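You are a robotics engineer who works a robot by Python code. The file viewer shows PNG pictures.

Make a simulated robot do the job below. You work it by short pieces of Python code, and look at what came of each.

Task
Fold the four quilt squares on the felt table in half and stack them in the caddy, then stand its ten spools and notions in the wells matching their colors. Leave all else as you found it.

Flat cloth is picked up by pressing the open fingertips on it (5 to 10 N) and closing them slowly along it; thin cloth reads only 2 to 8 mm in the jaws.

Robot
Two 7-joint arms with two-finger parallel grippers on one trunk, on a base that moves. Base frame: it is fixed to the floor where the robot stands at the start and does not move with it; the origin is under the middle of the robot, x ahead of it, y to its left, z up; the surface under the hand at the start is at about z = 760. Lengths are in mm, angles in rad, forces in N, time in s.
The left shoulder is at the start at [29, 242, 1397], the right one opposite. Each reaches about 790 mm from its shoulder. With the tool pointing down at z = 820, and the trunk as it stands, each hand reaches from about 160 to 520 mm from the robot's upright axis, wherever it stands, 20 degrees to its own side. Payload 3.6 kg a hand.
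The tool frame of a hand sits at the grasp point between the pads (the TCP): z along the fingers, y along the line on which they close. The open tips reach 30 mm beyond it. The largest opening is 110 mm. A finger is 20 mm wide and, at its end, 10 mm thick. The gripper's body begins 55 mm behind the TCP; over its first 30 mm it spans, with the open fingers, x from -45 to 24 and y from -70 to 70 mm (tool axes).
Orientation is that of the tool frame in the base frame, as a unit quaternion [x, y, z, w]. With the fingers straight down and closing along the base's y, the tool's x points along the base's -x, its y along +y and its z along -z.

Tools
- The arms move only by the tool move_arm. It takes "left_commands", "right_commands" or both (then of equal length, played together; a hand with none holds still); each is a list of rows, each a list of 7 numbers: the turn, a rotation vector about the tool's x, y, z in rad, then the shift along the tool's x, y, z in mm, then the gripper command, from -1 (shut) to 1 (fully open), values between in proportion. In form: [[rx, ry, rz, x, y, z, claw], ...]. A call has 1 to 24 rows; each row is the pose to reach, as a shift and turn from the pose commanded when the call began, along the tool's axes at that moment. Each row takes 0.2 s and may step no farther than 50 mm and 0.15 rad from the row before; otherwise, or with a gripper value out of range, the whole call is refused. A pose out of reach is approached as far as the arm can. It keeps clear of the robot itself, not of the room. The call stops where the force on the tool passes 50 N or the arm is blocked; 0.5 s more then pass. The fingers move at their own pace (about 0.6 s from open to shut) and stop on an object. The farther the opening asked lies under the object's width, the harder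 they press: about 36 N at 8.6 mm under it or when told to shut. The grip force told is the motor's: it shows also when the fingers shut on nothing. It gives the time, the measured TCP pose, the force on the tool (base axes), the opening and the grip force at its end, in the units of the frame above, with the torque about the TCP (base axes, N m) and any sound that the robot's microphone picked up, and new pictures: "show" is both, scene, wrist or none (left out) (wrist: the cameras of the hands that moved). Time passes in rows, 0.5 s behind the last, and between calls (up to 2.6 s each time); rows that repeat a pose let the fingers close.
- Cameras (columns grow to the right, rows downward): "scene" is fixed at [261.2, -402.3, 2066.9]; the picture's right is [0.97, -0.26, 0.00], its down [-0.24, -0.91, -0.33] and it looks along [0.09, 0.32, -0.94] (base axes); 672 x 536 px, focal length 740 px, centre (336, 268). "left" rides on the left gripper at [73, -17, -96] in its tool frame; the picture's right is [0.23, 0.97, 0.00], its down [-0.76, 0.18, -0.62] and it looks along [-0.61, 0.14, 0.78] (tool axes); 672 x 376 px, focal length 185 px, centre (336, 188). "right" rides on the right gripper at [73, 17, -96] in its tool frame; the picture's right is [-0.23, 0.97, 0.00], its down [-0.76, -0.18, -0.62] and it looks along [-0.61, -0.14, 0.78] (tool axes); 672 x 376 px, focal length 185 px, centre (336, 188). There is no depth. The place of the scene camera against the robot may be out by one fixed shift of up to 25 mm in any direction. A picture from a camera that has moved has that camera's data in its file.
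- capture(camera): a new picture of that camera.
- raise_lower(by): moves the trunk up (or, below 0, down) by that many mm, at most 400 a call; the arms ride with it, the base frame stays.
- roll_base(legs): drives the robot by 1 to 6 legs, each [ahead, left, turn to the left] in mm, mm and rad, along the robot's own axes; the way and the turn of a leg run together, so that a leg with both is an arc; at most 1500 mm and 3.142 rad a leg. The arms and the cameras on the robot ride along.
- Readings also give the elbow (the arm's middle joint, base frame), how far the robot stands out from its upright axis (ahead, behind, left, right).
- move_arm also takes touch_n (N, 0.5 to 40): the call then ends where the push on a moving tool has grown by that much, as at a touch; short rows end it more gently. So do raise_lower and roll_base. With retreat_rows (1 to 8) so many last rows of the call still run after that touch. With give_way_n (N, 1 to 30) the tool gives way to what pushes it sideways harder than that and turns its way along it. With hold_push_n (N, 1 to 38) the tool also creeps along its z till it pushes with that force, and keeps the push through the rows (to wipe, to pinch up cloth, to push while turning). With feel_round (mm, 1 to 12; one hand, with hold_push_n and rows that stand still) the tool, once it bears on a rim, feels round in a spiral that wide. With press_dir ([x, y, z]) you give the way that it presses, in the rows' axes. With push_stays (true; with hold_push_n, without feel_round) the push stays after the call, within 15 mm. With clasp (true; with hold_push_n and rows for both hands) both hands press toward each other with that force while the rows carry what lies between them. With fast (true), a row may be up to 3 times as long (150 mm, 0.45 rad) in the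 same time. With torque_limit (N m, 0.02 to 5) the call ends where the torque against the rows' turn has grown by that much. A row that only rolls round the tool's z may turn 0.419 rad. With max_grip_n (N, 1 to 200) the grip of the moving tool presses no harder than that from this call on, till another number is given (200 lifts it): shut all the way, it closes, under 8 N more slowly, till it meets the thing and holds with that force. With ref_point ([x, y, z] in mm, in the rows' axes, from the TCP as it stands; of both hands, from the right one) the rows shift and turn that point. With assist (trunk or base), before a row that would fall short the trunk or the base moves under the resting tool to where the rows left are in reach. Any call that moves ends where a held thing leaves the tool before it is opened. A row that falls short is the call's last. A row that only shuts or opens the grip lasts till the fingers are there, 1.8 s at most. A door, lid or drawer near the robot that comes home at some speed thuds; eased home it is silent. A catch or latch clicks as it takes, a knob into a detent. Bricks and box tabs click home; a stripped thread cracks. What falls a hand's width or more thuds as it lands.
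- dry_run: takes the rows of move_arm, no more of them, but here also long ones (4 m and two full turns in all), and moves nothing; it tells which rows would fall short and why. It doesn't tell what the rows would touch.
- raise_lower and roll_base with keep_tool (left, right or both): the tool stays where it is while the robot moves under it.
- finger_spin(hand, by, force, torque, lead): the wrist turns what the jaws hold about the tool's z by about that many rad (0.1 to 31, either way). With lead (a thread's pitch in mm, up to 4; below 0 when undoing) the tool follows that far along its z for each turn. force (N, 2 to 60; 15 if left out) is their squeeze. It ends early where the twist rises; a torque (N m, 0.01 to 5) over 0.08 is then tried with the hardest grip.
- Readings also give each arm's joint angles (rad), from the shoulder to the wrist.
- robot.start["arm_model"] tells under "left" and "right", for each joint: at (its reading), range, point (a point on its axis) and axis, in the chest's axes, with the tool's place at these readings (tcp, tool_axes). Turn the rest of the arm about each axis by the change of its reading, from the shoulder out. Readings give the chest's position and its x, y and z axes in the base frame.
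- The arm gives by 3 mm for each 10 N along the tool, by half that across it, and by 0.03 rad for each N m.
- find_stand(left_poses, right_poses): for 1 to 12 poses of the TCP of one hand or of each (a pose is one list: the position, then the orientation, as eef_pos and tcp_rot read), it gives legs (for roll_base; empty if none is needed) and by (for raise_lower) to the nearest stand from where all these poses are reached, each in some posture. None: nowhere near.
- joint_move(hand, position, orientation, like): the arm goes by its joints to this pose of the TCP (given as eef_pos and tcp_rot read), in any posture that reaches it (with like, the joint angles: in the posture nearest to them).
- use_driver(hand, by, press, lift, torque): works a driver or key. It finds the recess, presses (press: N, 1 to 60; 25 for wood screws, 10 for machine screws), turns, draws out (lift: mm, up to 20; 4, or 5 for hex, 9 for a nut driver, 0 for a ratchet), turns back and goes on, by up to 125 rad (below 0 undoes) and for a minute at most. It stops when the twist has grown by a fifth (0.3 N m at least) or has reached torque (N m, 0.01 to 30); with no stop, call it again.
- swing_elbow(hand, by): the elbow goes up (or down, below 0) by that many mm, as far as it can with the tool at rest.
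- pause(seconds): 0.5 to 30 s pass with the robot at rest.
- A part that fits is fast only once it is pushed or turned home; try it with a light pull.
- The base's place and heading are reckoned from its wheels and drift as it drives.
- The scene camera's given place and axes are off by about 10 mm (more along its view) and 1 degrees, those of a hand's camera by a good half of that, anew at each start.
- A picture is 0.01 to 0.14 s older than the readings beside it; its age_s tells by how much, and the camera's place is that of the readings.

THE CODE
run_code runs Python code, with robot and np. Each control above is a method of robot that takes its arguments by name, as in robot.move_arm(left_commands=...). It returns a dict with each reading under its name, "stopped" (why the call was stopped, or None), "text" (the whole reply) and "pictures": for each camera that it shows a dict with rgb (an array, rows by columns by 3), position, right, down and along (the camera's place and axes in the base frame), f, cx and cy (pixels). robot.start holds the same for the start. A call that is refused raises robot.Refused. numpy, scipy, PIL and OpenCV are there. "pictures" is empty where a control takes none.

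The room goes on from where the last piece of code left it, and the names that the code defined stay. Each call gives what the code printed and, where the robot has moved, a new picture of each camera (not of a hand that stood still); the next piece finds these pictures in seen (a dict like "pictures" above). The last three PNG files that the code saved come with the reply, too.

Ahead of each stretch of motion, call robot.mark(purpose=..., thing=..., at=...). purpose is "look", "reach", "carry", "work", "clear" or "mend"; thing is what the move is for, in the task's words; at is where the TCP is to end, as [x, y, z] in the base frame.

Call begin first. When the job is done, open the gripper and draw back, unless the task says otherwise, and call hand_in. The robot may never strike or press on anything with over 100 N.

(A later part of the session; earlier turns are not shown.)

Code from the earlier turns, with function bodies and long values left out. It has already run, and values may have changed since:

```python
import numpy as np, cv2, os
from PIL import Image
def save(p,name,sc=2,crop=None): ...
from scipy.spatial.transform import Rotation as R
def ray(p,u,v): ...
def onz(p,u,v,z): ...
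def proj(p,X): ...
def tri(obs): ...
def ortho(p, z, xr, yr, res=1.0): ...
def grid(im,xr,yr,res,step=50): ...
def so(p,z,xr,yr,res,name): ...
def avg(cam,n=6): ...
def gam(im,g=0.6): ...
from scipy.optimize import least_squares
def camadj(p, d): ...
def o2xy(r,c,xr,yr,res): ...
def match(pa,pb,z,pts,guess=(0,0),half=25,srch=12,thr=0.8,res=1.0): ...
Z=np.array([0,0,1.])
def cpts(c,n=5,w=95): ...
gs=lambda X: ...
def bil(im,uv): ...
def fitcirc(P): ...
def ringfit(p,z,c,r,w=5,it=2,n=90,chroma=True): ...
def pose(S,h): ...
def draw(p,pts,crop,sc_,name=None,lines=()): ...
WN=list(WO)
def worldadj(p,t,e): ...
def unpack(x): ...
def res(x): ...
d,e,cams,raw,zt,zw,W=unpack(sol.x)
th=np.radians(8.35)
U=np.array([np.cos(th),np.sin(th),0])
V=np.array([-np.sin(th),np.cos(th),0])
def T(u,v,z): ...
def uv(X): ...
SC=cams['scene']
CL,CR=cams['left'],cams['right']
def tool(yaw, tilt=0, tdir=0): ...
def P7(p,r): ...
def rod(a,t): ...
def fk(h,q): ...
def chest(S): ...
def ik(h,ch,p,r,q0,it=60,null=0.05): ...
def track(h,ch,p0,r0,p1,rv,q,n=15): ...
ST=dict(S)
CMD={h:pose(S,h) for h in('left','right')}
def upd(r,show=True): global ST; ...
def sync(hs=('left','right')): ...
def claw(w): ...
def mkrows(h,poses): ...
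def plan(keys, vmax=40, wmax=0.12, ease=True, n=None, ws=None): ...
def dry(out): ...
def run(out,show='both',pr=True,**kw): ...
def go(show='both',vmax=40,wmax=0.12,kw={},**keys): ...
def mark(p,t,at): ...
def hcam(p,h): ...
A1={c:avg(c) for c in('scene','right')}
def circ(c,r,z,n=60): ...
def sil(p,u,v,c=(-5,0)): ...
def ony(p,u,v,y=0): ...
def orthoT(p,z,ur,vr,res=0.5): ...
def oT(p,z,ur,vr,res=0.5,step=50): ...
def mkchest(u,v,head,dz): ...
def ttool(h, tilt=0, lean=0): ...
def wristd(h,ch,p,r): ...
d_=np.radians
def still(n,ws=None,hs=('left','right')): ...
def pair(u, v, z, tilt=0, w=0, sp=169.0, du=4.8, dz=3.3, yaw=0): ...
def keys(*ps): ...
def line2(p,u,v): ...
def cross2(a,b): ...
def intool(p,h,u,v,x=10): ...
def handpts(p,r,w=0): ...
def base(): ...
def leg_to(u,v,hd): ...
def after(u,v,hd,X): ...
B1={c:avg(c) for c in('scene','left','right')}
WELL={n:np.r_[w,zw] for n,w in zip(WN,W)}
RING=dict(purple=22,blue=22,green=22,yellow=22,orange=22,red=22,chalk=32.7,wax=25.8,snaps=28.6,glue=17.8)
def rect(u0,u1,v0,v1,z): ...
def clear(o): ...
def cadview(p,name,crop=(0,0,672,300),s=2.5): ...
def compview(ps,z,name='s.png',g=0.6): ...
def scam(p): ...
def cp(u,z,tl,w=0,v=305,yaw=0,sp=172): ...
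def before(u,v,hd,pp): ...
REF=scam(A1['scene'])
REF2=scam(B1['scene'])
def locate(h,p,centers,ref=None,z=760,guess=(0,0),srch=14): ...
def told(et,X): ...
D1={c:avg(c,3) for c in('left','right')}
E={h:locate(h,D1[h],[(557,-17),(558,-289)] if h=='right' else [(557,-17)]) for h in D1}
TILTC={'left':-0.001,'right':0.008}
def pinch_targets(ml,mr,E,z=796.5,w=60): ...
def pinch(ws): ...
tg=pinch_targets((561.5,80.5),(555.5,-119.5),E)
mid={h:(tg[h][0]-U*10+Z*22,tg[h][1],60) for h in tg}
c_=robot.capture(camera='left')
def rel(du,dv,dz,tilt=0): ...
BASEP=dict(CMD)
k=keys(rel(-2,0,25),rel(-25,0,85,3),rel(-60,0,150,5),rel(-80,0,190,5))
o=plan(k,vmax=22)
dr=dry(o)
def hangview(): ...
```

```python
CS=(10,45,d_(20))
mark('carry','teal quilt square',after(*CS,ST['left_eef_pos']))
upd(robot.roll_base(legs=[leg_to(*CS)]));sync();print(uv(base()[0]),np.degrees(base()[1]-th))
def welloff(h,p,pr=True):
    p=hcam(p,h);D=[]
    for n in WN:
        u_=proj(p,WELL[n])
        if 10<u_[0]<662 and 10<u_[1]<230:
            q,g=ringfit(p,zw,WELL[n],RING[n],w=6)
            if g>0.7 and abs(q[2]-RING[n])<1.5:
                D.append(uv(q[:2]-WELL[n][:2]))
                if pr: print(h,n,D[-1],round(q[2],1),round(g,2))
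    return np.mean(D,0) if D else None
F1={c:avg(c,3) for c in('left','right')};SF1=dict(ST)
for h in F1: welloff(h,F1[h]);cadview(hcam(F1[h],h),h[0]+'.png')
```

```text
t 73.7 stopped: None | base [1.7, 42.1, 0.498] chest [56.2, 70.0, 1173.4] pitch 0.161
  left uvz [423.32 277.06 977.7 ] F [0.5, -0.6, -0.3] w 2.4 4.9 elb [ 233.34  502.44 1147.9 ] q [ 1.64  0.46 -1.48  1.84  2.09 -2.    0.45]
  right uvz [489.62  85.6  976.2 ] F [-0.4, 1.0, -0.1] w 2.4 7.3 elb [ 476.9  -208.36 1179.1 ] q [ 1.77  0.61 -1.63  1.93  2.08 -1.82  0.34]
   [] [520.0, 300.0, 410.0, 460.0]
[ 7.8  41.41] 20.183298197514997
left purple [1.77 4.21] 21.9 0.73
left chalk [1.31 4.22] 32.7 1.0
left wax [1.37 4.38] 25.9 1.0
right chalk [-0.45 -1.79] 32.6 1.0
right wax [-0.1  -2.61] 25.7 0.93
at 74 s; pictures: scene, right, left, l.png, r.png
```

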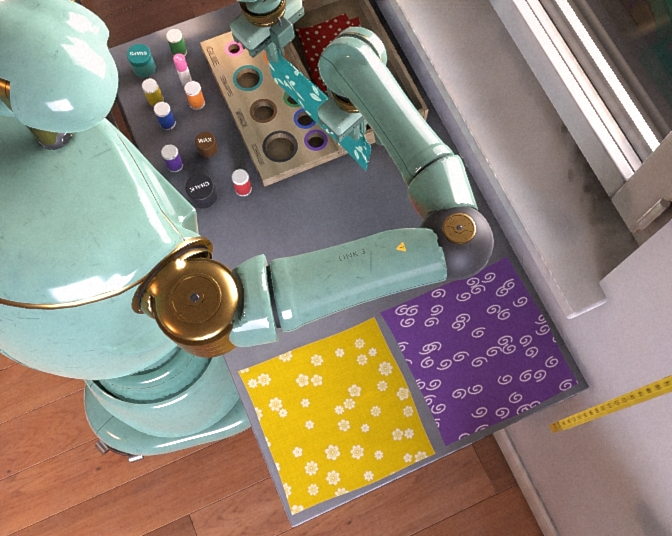

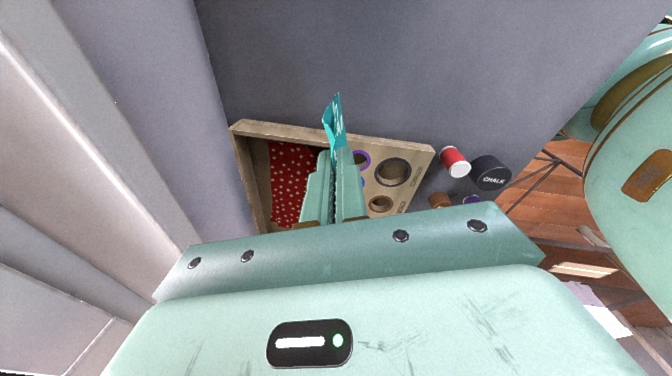

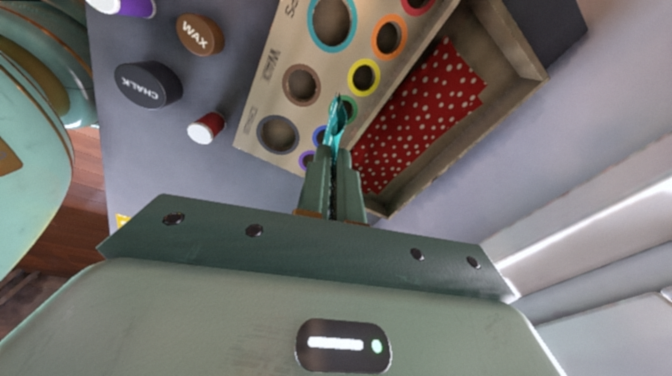

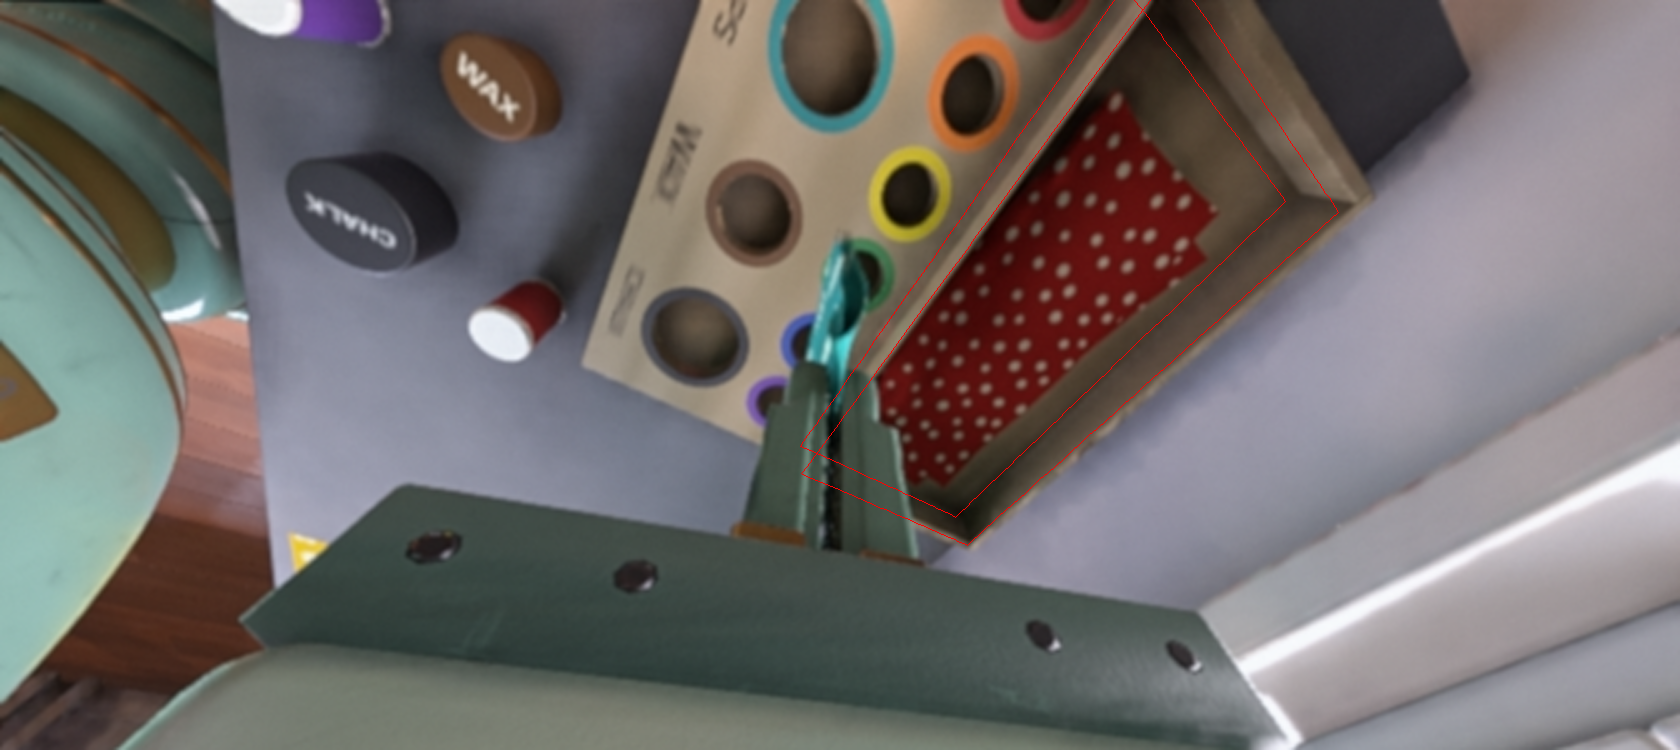

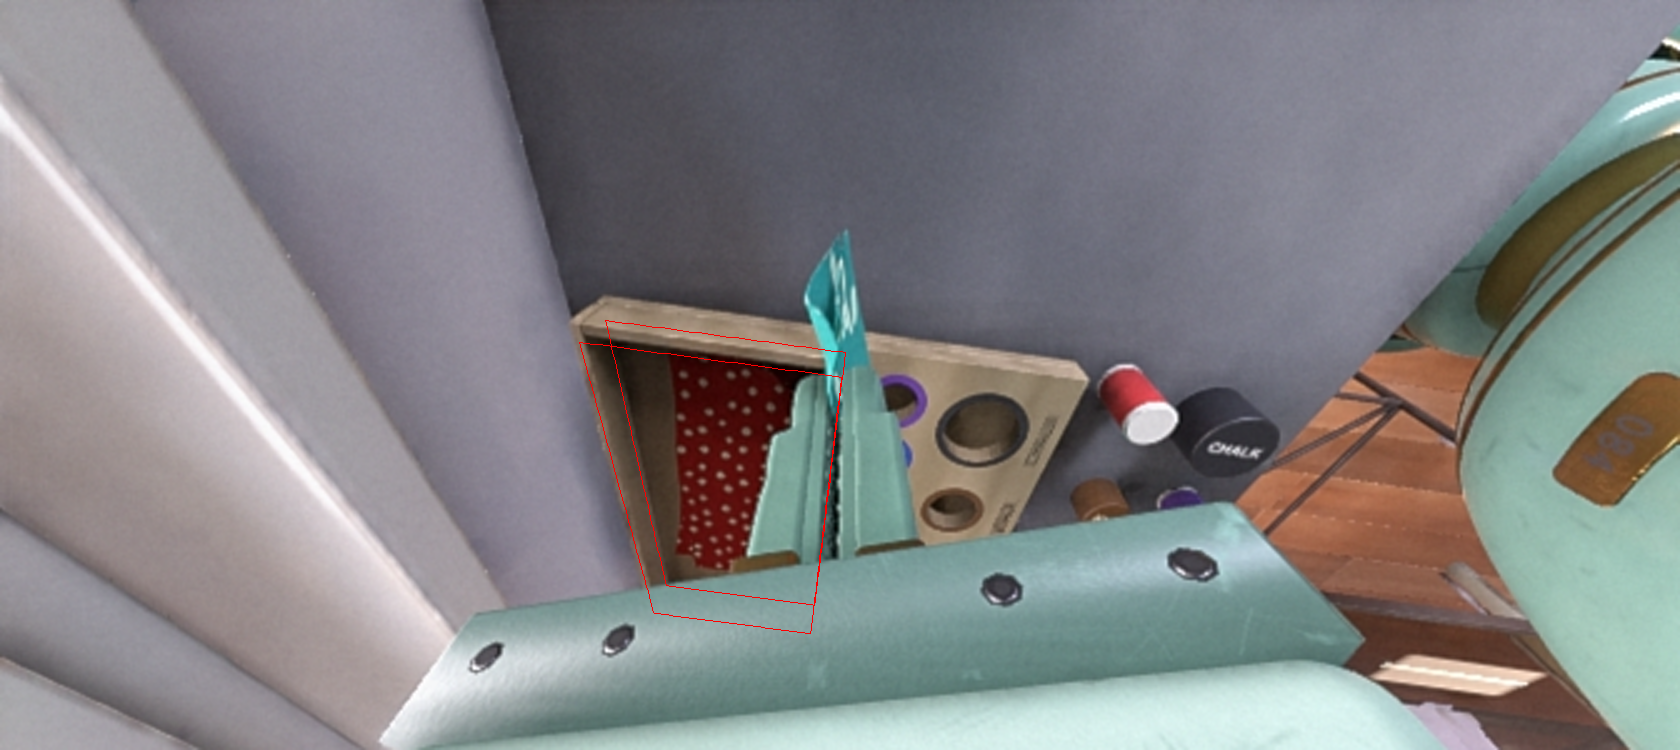

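```python
def cp(u,z,tl,w=0,v=302,yaw=0,sp=205): return pair(u,v,z,d_(tl),w,sp=sp,du=4,dz=2,yaw=d_(yaw))
k=keys(cp(495,948,22,v=262,yaw=7),cp(555,938,40,v=298),cp(603,912,51),cp(623,888,53))
o=plan(k,vmax=28,wmax=0.1);print(len(o['left']),clear(o));dr=dry(o)
def both(r):
    Image.fromarray(np.vstack([gam(cadview(hcam(r['pictures'][h],h),None,(130,0,540,240),3),0.7) for h in('left','right')])).save('l.png')
    save(gam(r['pictures']['scene']['rgb'],0.8),'s.png',4,(230,0,470,200))
if 'every row' in dr['text']:
    mark('carry','teal quilt square',k['left'][-1][0])
    r=run(o);both(r)
```

```text
14 (34, 77)
every row is in reach
t 77.6 stopped: None | base [1.6, 42.1, 0.498] chest [55.8, 71.0, 1173.4] pitch 0.161
  left uvz [600.79 405.05 906.3 ] F [0.4, -2.5, -0.4] w 2.4 4.6 elb [ 177.63  508.5  1026.9 ] q [ 1.15  0.54 -1.16  1.46  0.81 -0.93 -0.67]
  right uvz [597.26 200.59 905.9 ] F [-0.4, 2.7, 0.3] w 2.4 7.0 elb [ 464.66  -63.15 1139.2 ] q [ 1.67  0.13 -1.98  1.51  1.16 -1.76  0.98]
   ["left joints allow a turn about the tool's z of: [3.665, -4.189]", "right joints allow a turn about the tool's z of: [3.142, -4.014]"] [710.0, 300.0, 460.0, 320.0]
at 78 s; pictures: scene, right, left, l.png, s.png
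```

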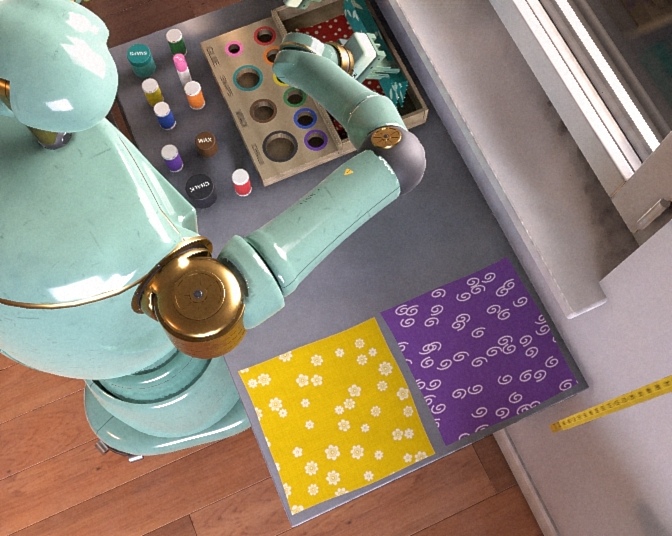

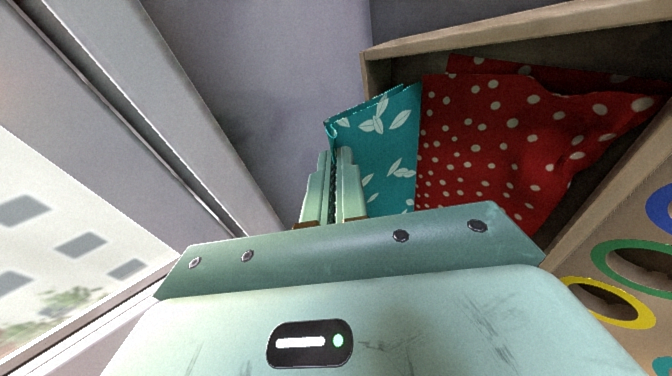

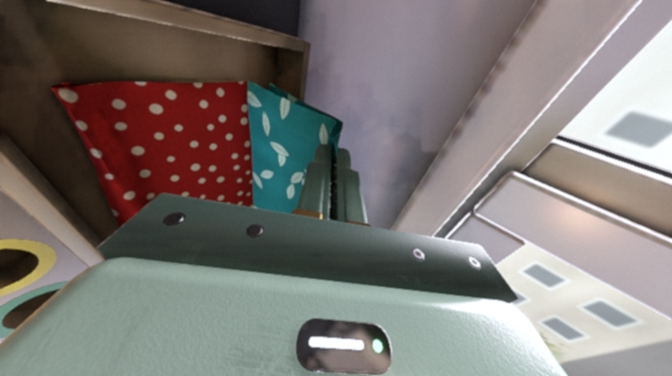

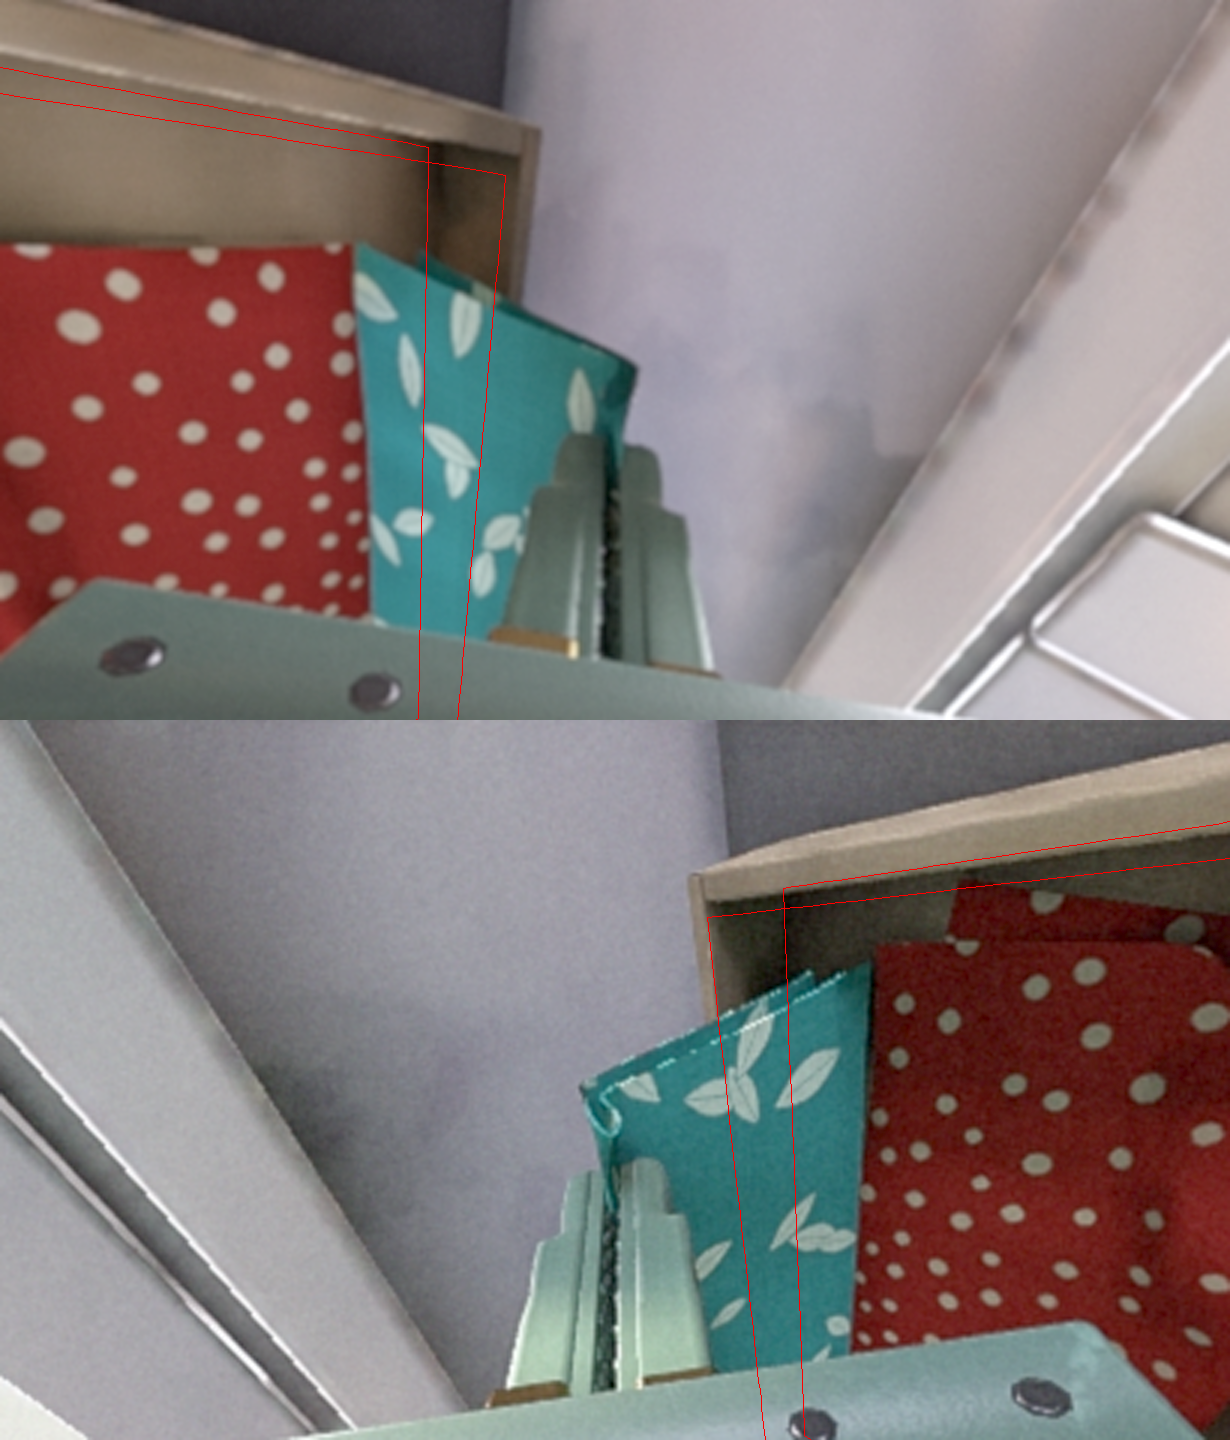

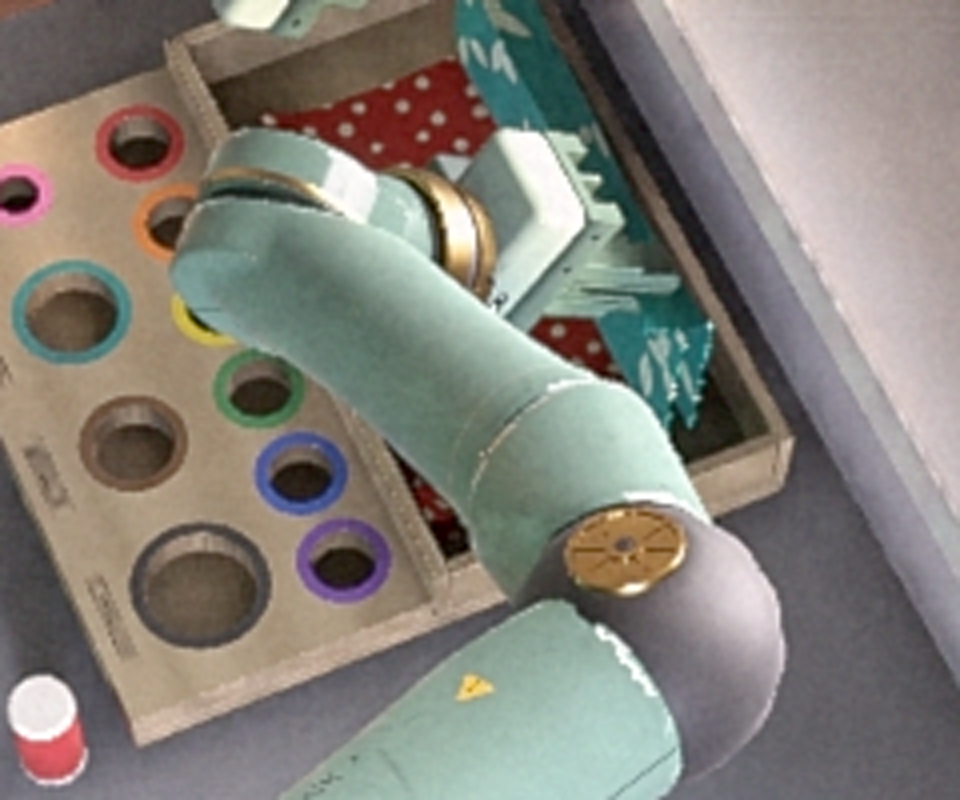

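```python
pR=hcam(r['pictures']['right'],'right')
print(uv(tri([(pR,420,81.7),(SC,230+668/4,430/4)])[0]),uv(tri([(pR,400,83.3),(SC,230+692/4,428/4)])[0]))
for u_,v_ in((420,81.7),(400,83.3)):
    o_,dd=ray(pR,u_,v_);print([uv(onz(pR,u_,v_,z)).round() for z in(775,785,795)])
```

```text
[619.77 176.   791.81] [630.12 171.47 800.78]
[array([627., 177., 775.]), array([620., 174., 785.]), array([614., 171., 795.])]
[array([650., 178., 775.]), array([642., 175., 785.]), array([634., 172., 795.])]
at 78 s; pictures: none, as the robot has not moved
```

```python
def cp(u,z,tl,w=0,v=302,yaw=0,sp=204): return pair(u,v,z,d_(tl),w,sp=sp,du=4,dz=2,yaw=d_(yaw))
k=keys(cp(634,886,56),cp(622,874,52),cp(595,854,43),cp(568,829,32),cp(550,808,23),cp(539,793,17))
o=plan(k,vmax=12,wmax=0.07);print(len(o['left']),clear(o));dr=dry(o)
def cv3(r,z): compview([hcam(r['pictures']['left'],'left'),hcam(r['pictures']['right'],'right'),scam(r['pictures']['scene'])],z)
if 'every row' in dr['text']:
    mark('carry','teal quilt square',k['left'][-1][0])
    r=run(o);cv3(r,778)
```

```text
15 (28, 21)
every row is in reach
t 81.5 stopped: None | base [1.7, 42.1, 0.498] chest [56.0, 70.9, 1173.4] pitch 0.161
  left uvz [532.11 404.01 822.8 ] F [0.5, -1.9, -0.5] w 2.4 4.5 elb [ 203.73  493.55 1039.1 ] q [ 1.23  0.46 -1.27  1.28  1.42 -1.46 -0.71]
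  right uvz [528.77 200.13 820.5 ] F [0.0, 1.4, 0.4] w 2.4 7.7 elb [ 460.06  -74.5  1094.1 ] q [ 1.51  0.17 -1.81  1.38  1.54 -1.54  0.6 ]
   ["left joints allow a turn about the tool's z of: [2.269, -3.84]", "right joints allow a turn about the tool's z of: [2.269, -3.491]"] [660.0, 300.0, 430.0, 330.0]
at 82 s; pictures: scene, right, left, s.png
```

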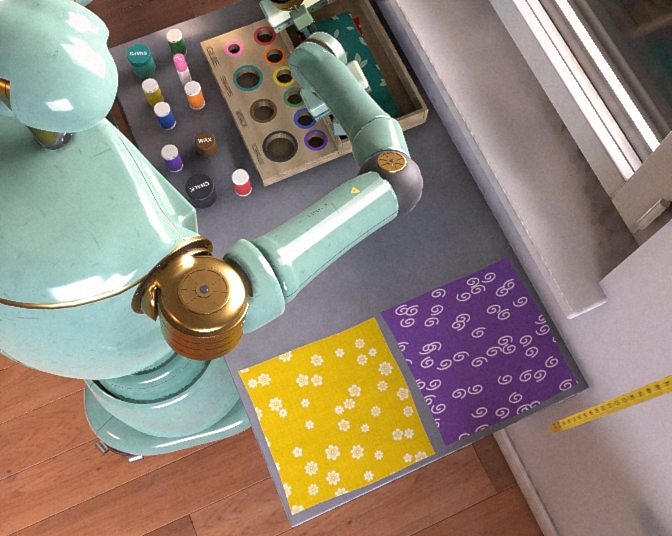

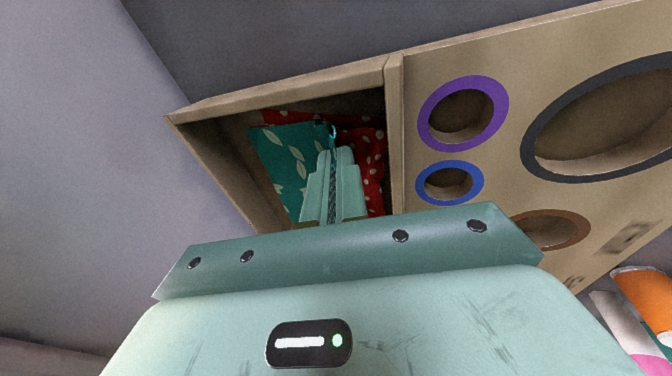

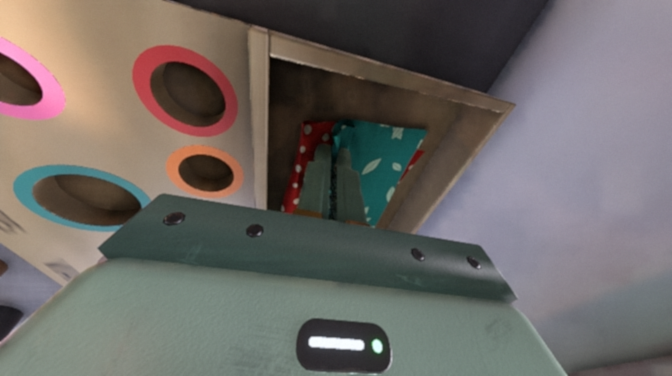

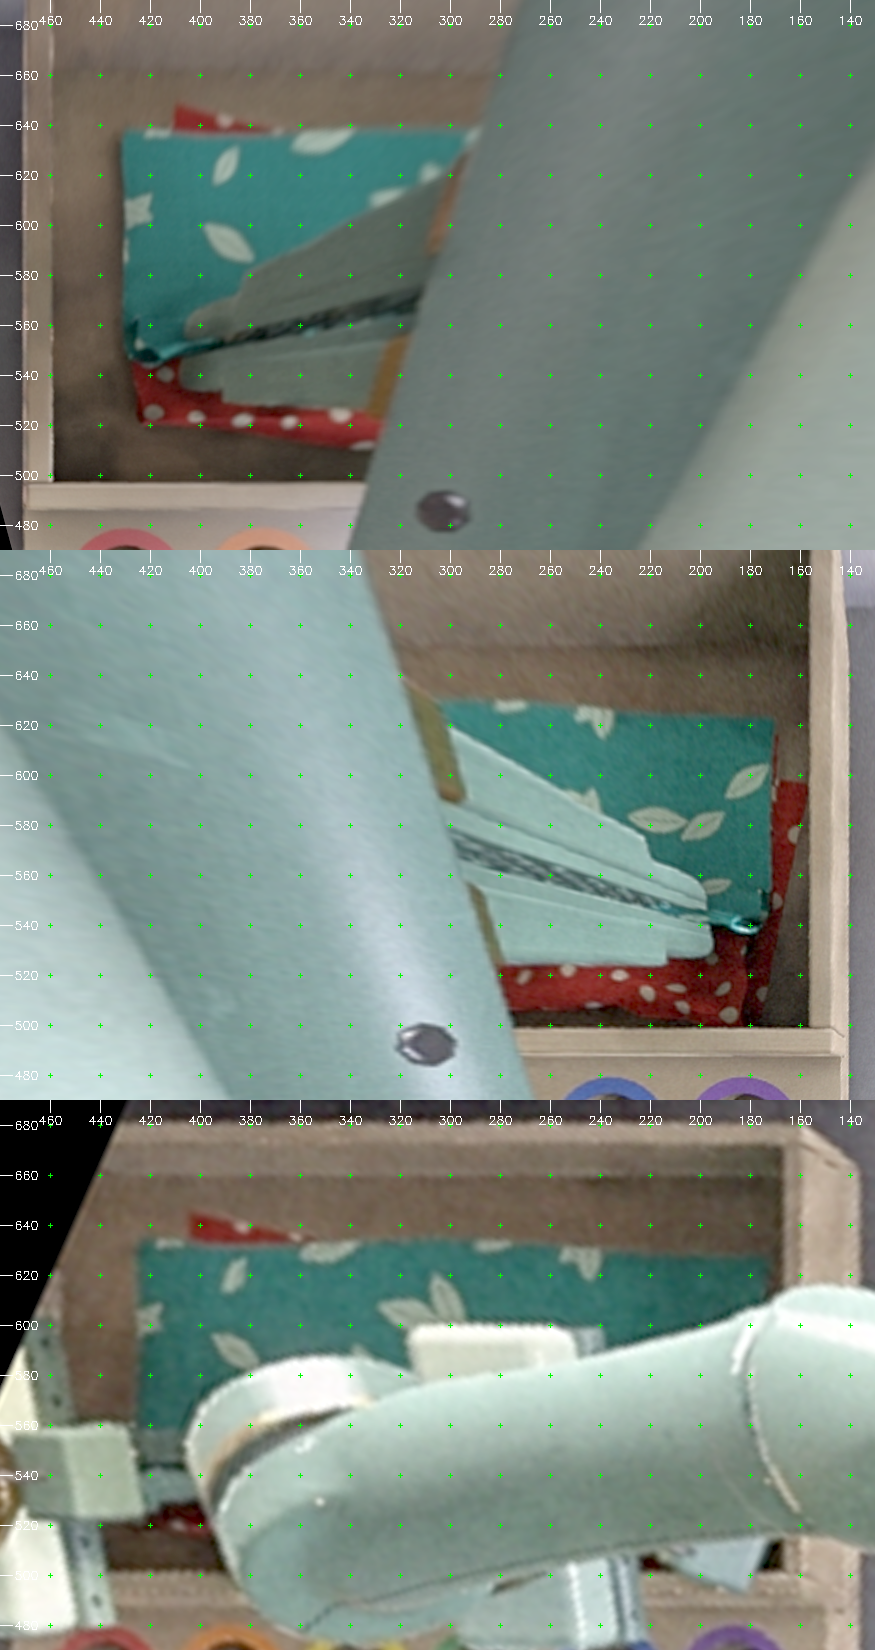

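```python
def release(u,z,tl):
    k=keys(cp(u,z,tl,w=15),cp(u-7,z+27,tl-3,w=15),cp(u-19,z+85,6,w=30))
    mark('clear',NAME,k['left'][-1][0])
    o={h:[k[h][0]] for h in k};print(clear(o));run(o,show='none',pr=False)
    o=plan({h:k[h][1:] for h in k},vmax=18);print(len(o['left']),clear(o))
    return run(o)
NAME='teal quilt square'
r=release(538,792,16);cv3(r,780)
```

```text
(65, 14)
7 (52, 13)
t 85.1 stopped: None | base [1.7, 42.1, 0.498] chest [56.0, 71.1, 1172.7] pitch 0.162
  left uvz [517.36 404.76 908.  ] F [0.2, -0.3, -0.2] w 28.6 0.1 elb [ 223.81  498.79 1089.  ] q [ 1.43  0.46 -1.29  1.29  1.81 -1.86 -0.55]
  right uvz [513.69 200.02 905.5 ] F [0.1, -0.4, 0.2] w 28.6 0.0 elb [ 471.66  -84.29 1144.9 ] q [ 1.67  0.21 -1.72  1.44  1.94 -1.68  0.55]
   ["left joints allow a turn about the tool's z of: [2.443, -3.665]", "right joints allow a turn about the tool's z of: [2.967, -3.665]"] [660.0, 300.0, 430.0, 340.0]
at 85 s; pictures: scene, right, left, s.png
```

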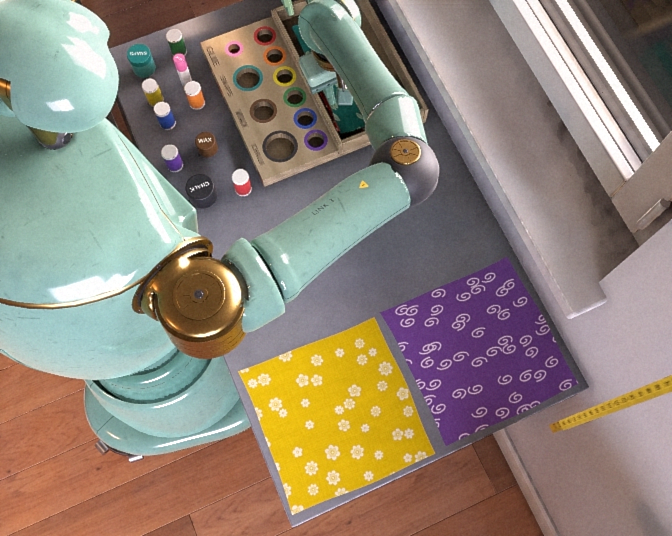

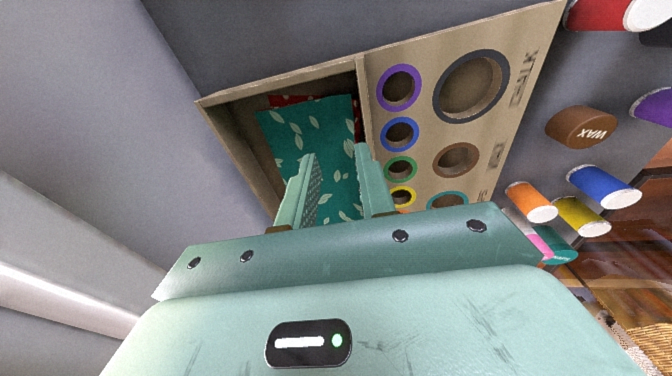

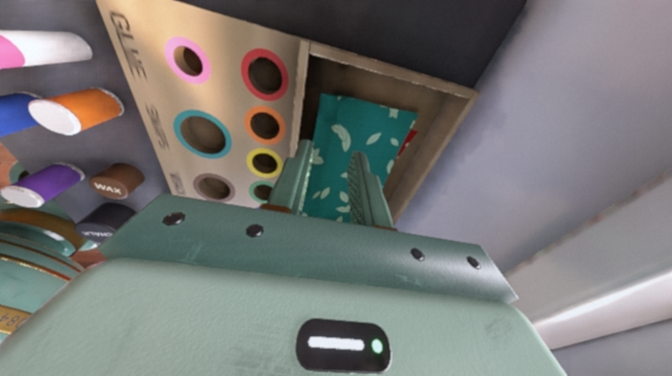

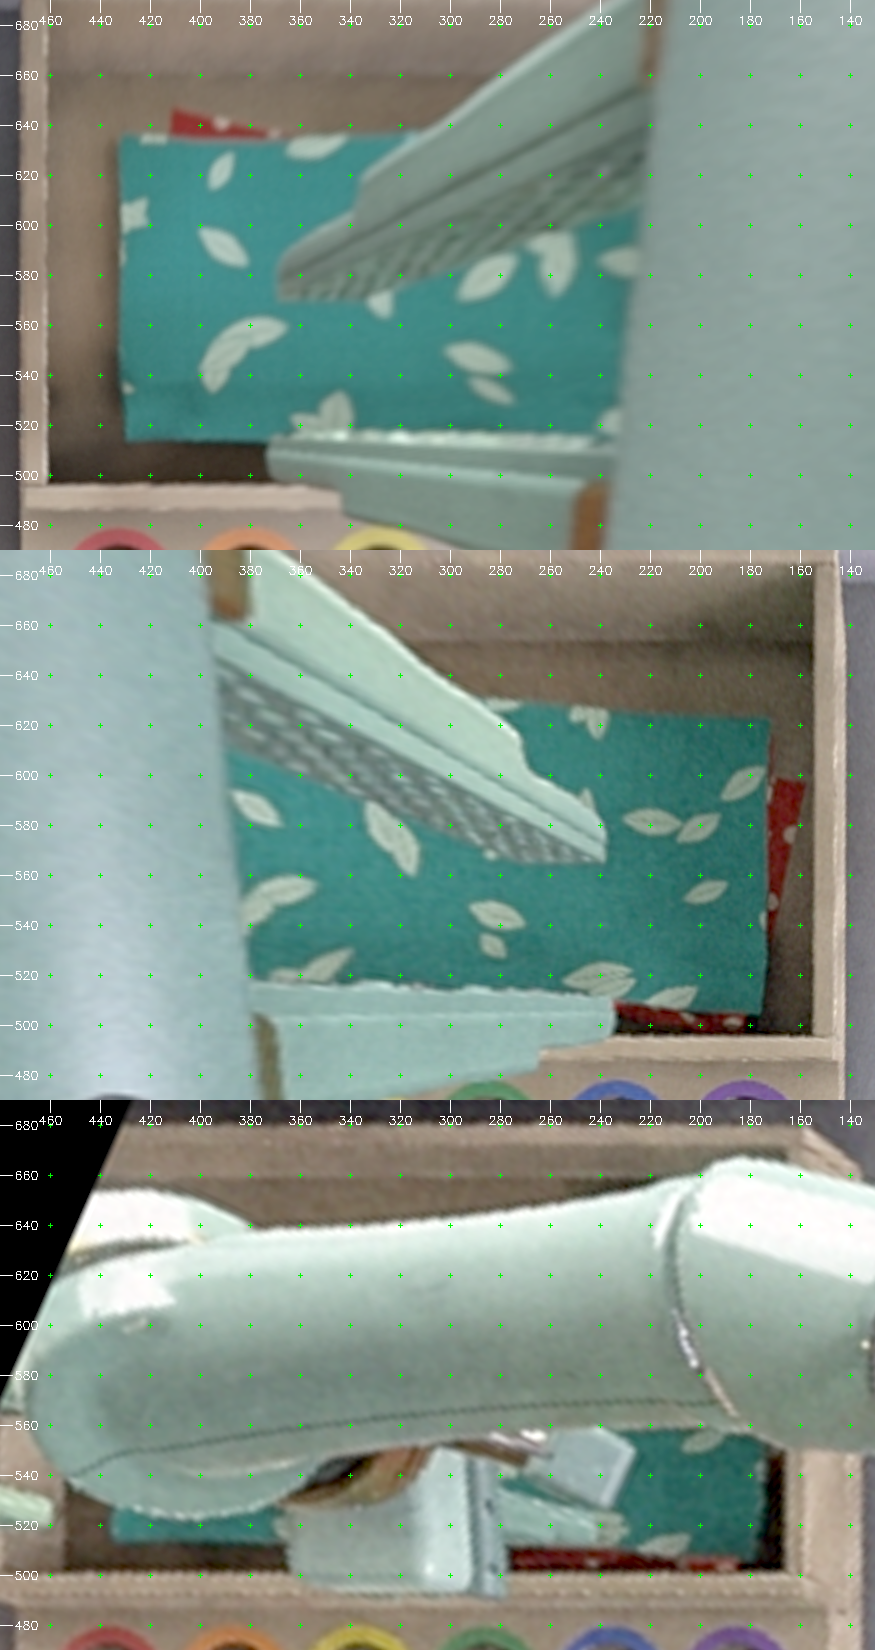

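```python
for n,(u_,v_) in dict(tip=(156,262),foot1=(128,156),foot2=(173,192),leg=(77,163),side=(60,242)).items(): print(n,[uv(onz(CR,u_,v_,z))[:2].round() for z in(0,700,800,900)])
def mkc(u,v,head):
    Rz=R.from_euler('z',th+head);return T(u,v,1173.4)+Rz.apply([59.5,0,0]),(Rz*R.from_euler('y',0.161)).as_matrix()
for nm,c,sts in(('purple',(558,-289),((10,-60,-15),(10,-80,-14),(10,-100,-12),(10,-120,-10))),('yellow',(285,-288),((10,0,-20),(10,-40,-15),(10,-80,-14),(0,-80,-8)))):
    for st in sts:
        ch=mkc(st[0],st[1],d_(st[2]));print(nm,st)
        for (u_,z_) in((c[0],760),((c[0]-80,950) if nm=='purple' else (c[0]+30,880))):
            pp=pair(u_,c[1],z_,0,0,sp=200,du=0,dz=0);s=''
            for h in pp:
                q,e_,P=ik(h,ch,*pp[h][:2],ST[h+'_joint angles']);s+=' %s d%.0f e%.0f %s %s'%(h[0],wristd(h,ch,*pp[h][:2]),e_,q,uv(P[3]).round())
            print('   ',s)
```

```text
tip [array([ 1311., -2678.]), array([ 633., -999.]), array([ 536., -759.]), array([ 439., -519.])]
foot1 [array([  261., -1557.]), array([ 235., -574.]), array([ 231., -434.]), array([ 227., -293.])]
foot2 [array([  612., -1550.]), array([ 368., -572.]), array([ 333., -432.]), array([ 298., -292.])]
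leg [array([  164., -1959.]), array([ 198., -726.]), array([ 203., -550.]), array([ 208., -374.])]
side [array([  674., -3261.]), array([  391., -1220.]), array([ 351., -928.]), array([ 310., -637.])]
purple (10, -60, -15)
     l d566 e0 [ 1.29  0.02 -1.43  0.89  1.65 -1.68  0.08] [ 417.   57. 1041.] r d574 e0 [ 1.38  0.28 -1.54  0.82  1.82 -1.55 -0.81] [ 288. -444. 1065.]
     l d475 e0 [ 1.69  0.18 -1.52  1.52  2.17 -1.98  0.68] [ 457.   99. 1158.] r d462 e0 [ 1.73  0.66 -1.58  1.59  2.19 -1.91 -0.28] [ 236. -545. 1171.]
purple (10, -80, -14)
     l d559 e0 [ 1.28  0.06 -1.43  0.97  1.65 -1.69  0.09] [ 418.   58. 1039.] r d567 e0 [ 1.38  0.29 -1.56  0.88  1.82 -1.55 -0.74] [ 293. -463. 1065.]
     l d465 e0 [ 1.69  0.22 -1.52  1.58  2.18 -1.98  0.67] [ 456.   99. 1158.] r d455 e0 [ 1.74  0.65 -1.58  1.63  2.19 -1.91 -0.23] [ 246. -559. 1172.]
purple (10, -100, -12)
     l d556 e0 [ 1.28  0.07 -1.43  0.99  1.65 -1.69  0.07] [ 414.   55. 1038.] r d558 e0 [ 1.38  0.33 -1.57  0.98  1.81 -1.54 -0.66] [ 301. -486. 1066.]
     l d460 e0 [ 1.68  0.24 -1.51  1.6   2.18 -1.98  0.65] [ 450.   99. 1158.] r d444 e0 [ 1.75  0.67 -1.6   1.68  2.2  -1.9  -0.16] [ 258. -575. 1174.]
purple (10, -120, -10)
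     l d553 e0 [ 1.28  0.08 -1.43  1.01  1.65 -1.7   0.05] [ 408.   52. 1037.] r d548 e0 [ 1.38  0.37 -1.59  1.05  1.81 -1.54 -0.58] [ 309. -506. 1067.]
     l d455 e0 [ 1.68  0.25 -1.51  1.62  2.18 -1.98  0.63] [ 443.   98. 1157.] r d434 e0 [ 1.76  0.69 -1.61  1.73  2.2  -1.88 -0.1 ] [ 271. -590. 1176.]
yellow (10, 0, -20)
     l d448 e0 [ 1.21 -0.03 -1.71  1.66  1.61 -1.83  1.09] [ 406.   73. 1012.] r d368 e0 [ 1.34  1.03 -1.76  2.02  1.55 -1.44 -0.41] [  75. -549. 1094.]
     l d421 e0 [ 1.56  0.01 -1.64  1.79  1.98 -1.86  1.16] [ 446.   70. 1115.] r d350 e0 [ 1.6   1.04 -1.66  2.1   1.95 -1.73 -0.32] [  85. -555. 1144.]
yellow (10, -40, -15)
     l d430 e0 [ 1.2   0.   -1.73  1.75  1.6  -1.85  1.08] [ 399.   77. 1008.] r d338 e0 [ 1.33  1.07 -1.81  2.15  1.48 -1.43 -0.22] [ 110. -586. 1096.]
     l d404 e0 [ 1.56  0.03 -1.65  1.87  1.97 -1.87  1.14] [ 440.   73. 1114.] r d316 e0 [ 1.61  1.09 -1.7   2.24  1.92 -1.72 -0.15] [ 117. -592. 1147.]
yellow (10, -80, -14)
     l d401 e0 [ 1.19  0.1  -1.74  1.88  1.58 -1.87  1.1 ] [ 404.   75. 1005.] r d326 e0 [ 1.33  0.98 -1.84  2.2   1.45 -1.48 -0.05] [ 141. -614. 1087.]
     l d372 e0 [ 1.56  0.12 -1.66  2.01  1.96 -1.88  1.17] [ 446.   70. 1113.] r d302 e0 [ 1.63  1.01 -1.72  2.29  1.9  -1.72  0.01] [ 151. -621. 1146.]
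yellow (0, -80, -8)
     l d424 e0 [ 1.19  0.01 -1.73  1.78  1.6  -1.86  0.98] [ 371.   87. 1006.] r d313 e0 [ 1.32  1.11 -1.86  2.25  1.41 -1.43 -0.03] [ 153. -616. 1098.]
     l d399 e0 [ 1.55  0.02 -1.65  1.89  1.97 -1.88  1.05] [ 413.   84. 1111.] r d287 e0 [ 1.63  1.16 -1.74  2.35  1.88 -1.7   0.02] [ 155. -623. 1150.]
at 85 s; pictures: none, as the robot has not moved
```

```python
def sweep(pp,stand):
    b,h=base();mx=0
    for s in np.linspace(0,1,20):
        Rz=R.from_euler('z',s*(th+stand[2]-h));c=np.r_[b,0]*(1-s)+T(stand[0],stand[1],0)*s
        for k_,(p,r_,w) in pp.items():
            p2=Rz.apply(p-np.r_[b,0])+c;r2=Rz*r_
            mx=max(mx,handpts(p2,r2,w)[:,0].max(),max(uv(p2+r2.apply([98,y,-96]))[0] for y in(-40,40)))
    return round(mx)
stand=(10,-80,d_(-14))
tgt=pair(425,-270,880,0,60,sp=200,du=0,dz=0,yaw=d_(-6))
pre=before(*stand,tgt);print('most u in the sweep',sweep(pre,stand),[uv(x[0]) for x in pre.values()])
o=plan(keys(pre),vmax=35,wmax=0.11);print(len(o['left']),clear(o));dr=dry(o)
if 'every row' in dr['text'] and sweep(pre,stand)<605:
    mark('reach','purple quilt square',tgt['left'][0])
    run(o,show='none')
    upd(robot.roll_base(legs=[leg_to(*stand)]));sync();print(uv(base()[0]),np.degrees(base()[1]-th))
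    D1={c:avg(c,3) for c in('left','right')}
    E={h:locate(h,D1[h],[(558,-289),(285,-288)],ref=REF2) for h in D1}
    Image.fromarray(np.hstack([oT(REF2,760,(410,710),(-440,-140),0.4,20),oT(REF2,760,(140,440),(-440,-140),0.4,20)])).save('s.png')
```

```text
most u in the sweep 587 [array([410.62, 205.54, 910.  ]), array([505.26,  29.37, 910.  ])]
9 (53, 64)
every row is in reach
t 87.3 stopped: None | base [1.7, 42.1, 0.498] chest [56.0, 70.8, 1172.8] pitch 0.162
  left uvz [410.1  206.23 909.7 ] F [0.3, -0.1, 0.0] w 58.5 0.1 elb [ 262.83  454.75 1110.2 ] q [ 1.54  0.28 -1.57  1.77  1.98 -1.89  0.67]
  right uvz [504.78  29.1  909.8 ] F [-0.1, 0.1, 0.1] w 58.8 0.0 elb [ 465.16 -253.23 1142.1 ] q [ 1.63  0.76 -1.67  1.92  1.98 -1.74  0.  ]
   ["left joints allow a turn about the tool's z of: [4.014, -3.142]", "right joints allow a turn about the tool's z of: [3.142, -3.142]"] [520.0, 300.0, 350.0, 500.0]
t 89.6 stopped: None | base [26.2, -76.4, -0.105] chest [81.9, -83.6, 1172.6] pitch 0.161
  left uvz [ 434.47 -170.3   910.1 ] F [0.4, -0.3, -0.2] w 58.5 0.0 elb [ 453.77  118.16 1109.9 ] q [ 1.54  0.28 -1.57  1.77  1.98 -1.89  0.67]
  right uvz [ 412.07 -369.76  910.  ] F [-0.2, -0.4, 0.4] w 58.8 0.1 elb [ 218.89 -580.04 1142.  ] q [ 1.63  0.75 -1.67  1.92  1.98 -1.74  0.01]
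   [] [520.0, 290.0, 350.0, 500.0]
[ 14.83 -79.39] -14.366056848873642
left 48 true-told [-0.19 -2.85 -0.97] rot mrad [-1.6   4.77  0.13] med res 0.07
right 69 true-told [3.18 1.04 3.27] rot mrad [ -1.85 -10.51   0.66] med res 0.07
at 90 s; pictures: scene, right, left, s.png
```

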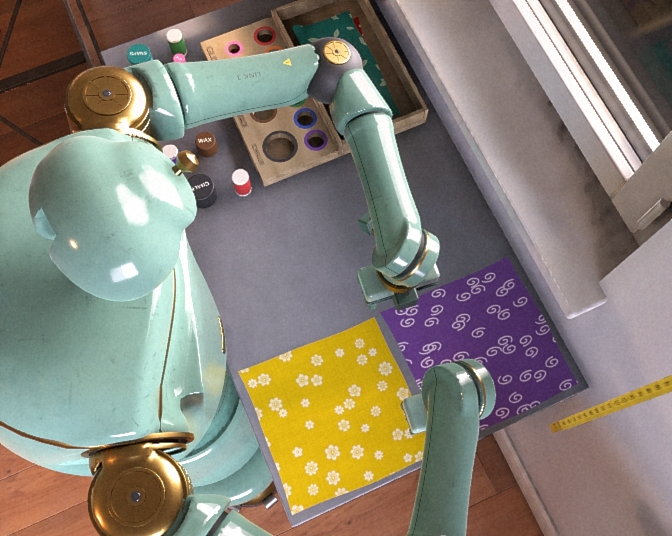

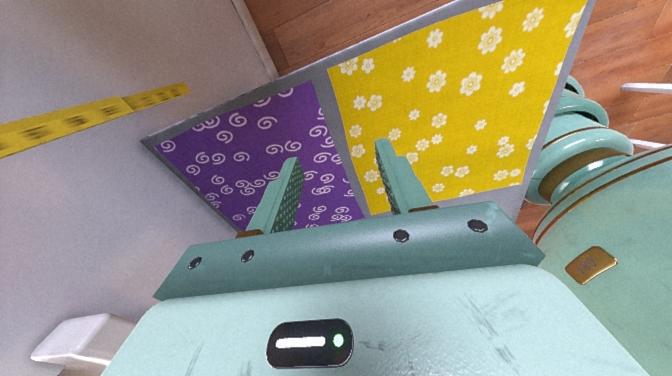

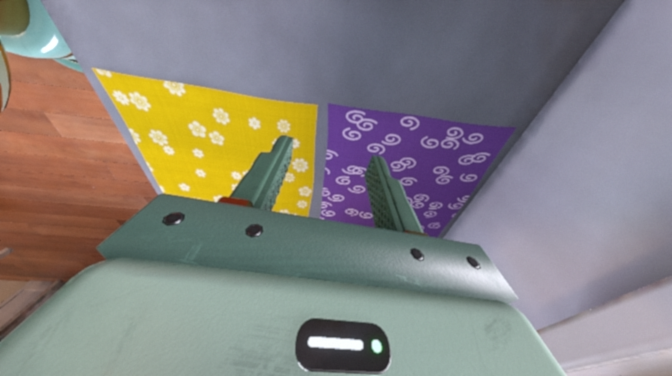

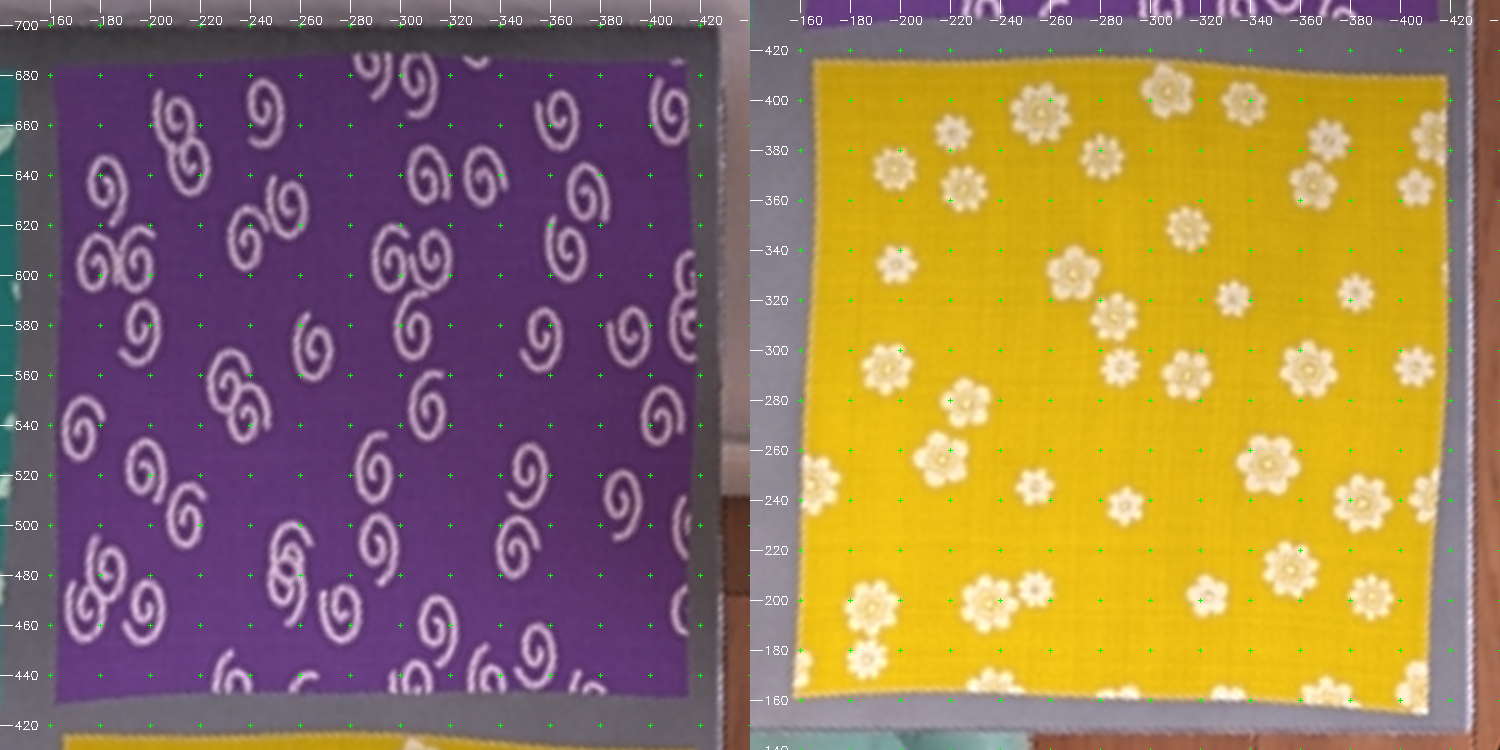

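```python
NAME='purple quilt square'
tg=pinch_targets((557.5,-191),(558.8,-391),E)
mid={h:(tg[h][0]-U*30+Z*30,tg[h][1],60) for h in tg}
o=plan(keys(mid,tg),vmax=28);print(len(o['left']),clear(o));dr=dry(o)
if 'every row' in dr['text']:
    mark('reach',NAME,tg['left'][0]-Z*5)
    run(o,show='none')
    mark('work',NAME,tg['left'][0]-Z*5)
    r=pinch([60]*5+[53,46,39,32,25,18,12,0,0,0])
```

```text
10 (31, 0)
every row is in reach
t 92.7 stopped: None | base [26.3, -76.2, -0.105] chest [82.3, -82.7, 1172.6] pitch 0.162
  left uvz [ 557.72 -189.3   797.7 ] F [0.3, -0.1, -0.2] w 58.5 0.0 elb [ 426.77   63.7  1047.9 ] q [ 1.33  0.09 -1.49  1.01  1.7  -1.67  0.12]
  right uvz [ 556.21 -391.73  793.2 ] F [-0.1, -0.3, 0.2] w 58.8 0.0 elb [ 290.98 -468.32 1066.1 ] q [ 1.38  0.31 -1.55  0.92  1.82 -1.57 -0.73]
   ["left joints allow a turn about the tool's z of: [3.142, -2.967]", "right joints allow a turn about the tool's z of: [3.84, -2.269]"] [660.0, 290.0, 310.0, 370.0]
t 102.5 stopped: None | base [26.2, -76.2, -0.105] chest [81.2, -82.4, 1172.9] pitch 0.161
  left uvz [ 557.84 -189.21  792.6 ] F [1.5, -1.3, 6.9] w 2.7 6.1 elb [ 424.39   61.93 1044.9 ] q [ 1.31  0.08 -1.48  0.99  1.69 -1.65  0.11]
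  right uvz [ 555.96 -391.38  789.  ] F [-0.8, 0.9, 7.9] w 2.4 36.2 elb [ 291.36 -466.36 1063.  ] q [ 1.37  0.3  -1.54  0.9   1.81 -1.56 -0.75]
   ["left joints allow a turn about the tool's z of: [2.967, -2.967]", "right joints allow a turn about the tool's z of: [3.84, -2.269]"] [660.0, 290.0, 310.0, 370.0]
left torque [0.01 0.03 0.01]
right torque [ 0.01  0.02 -0.01]
at 103 s; pictures: scene, right, left, l.png
```

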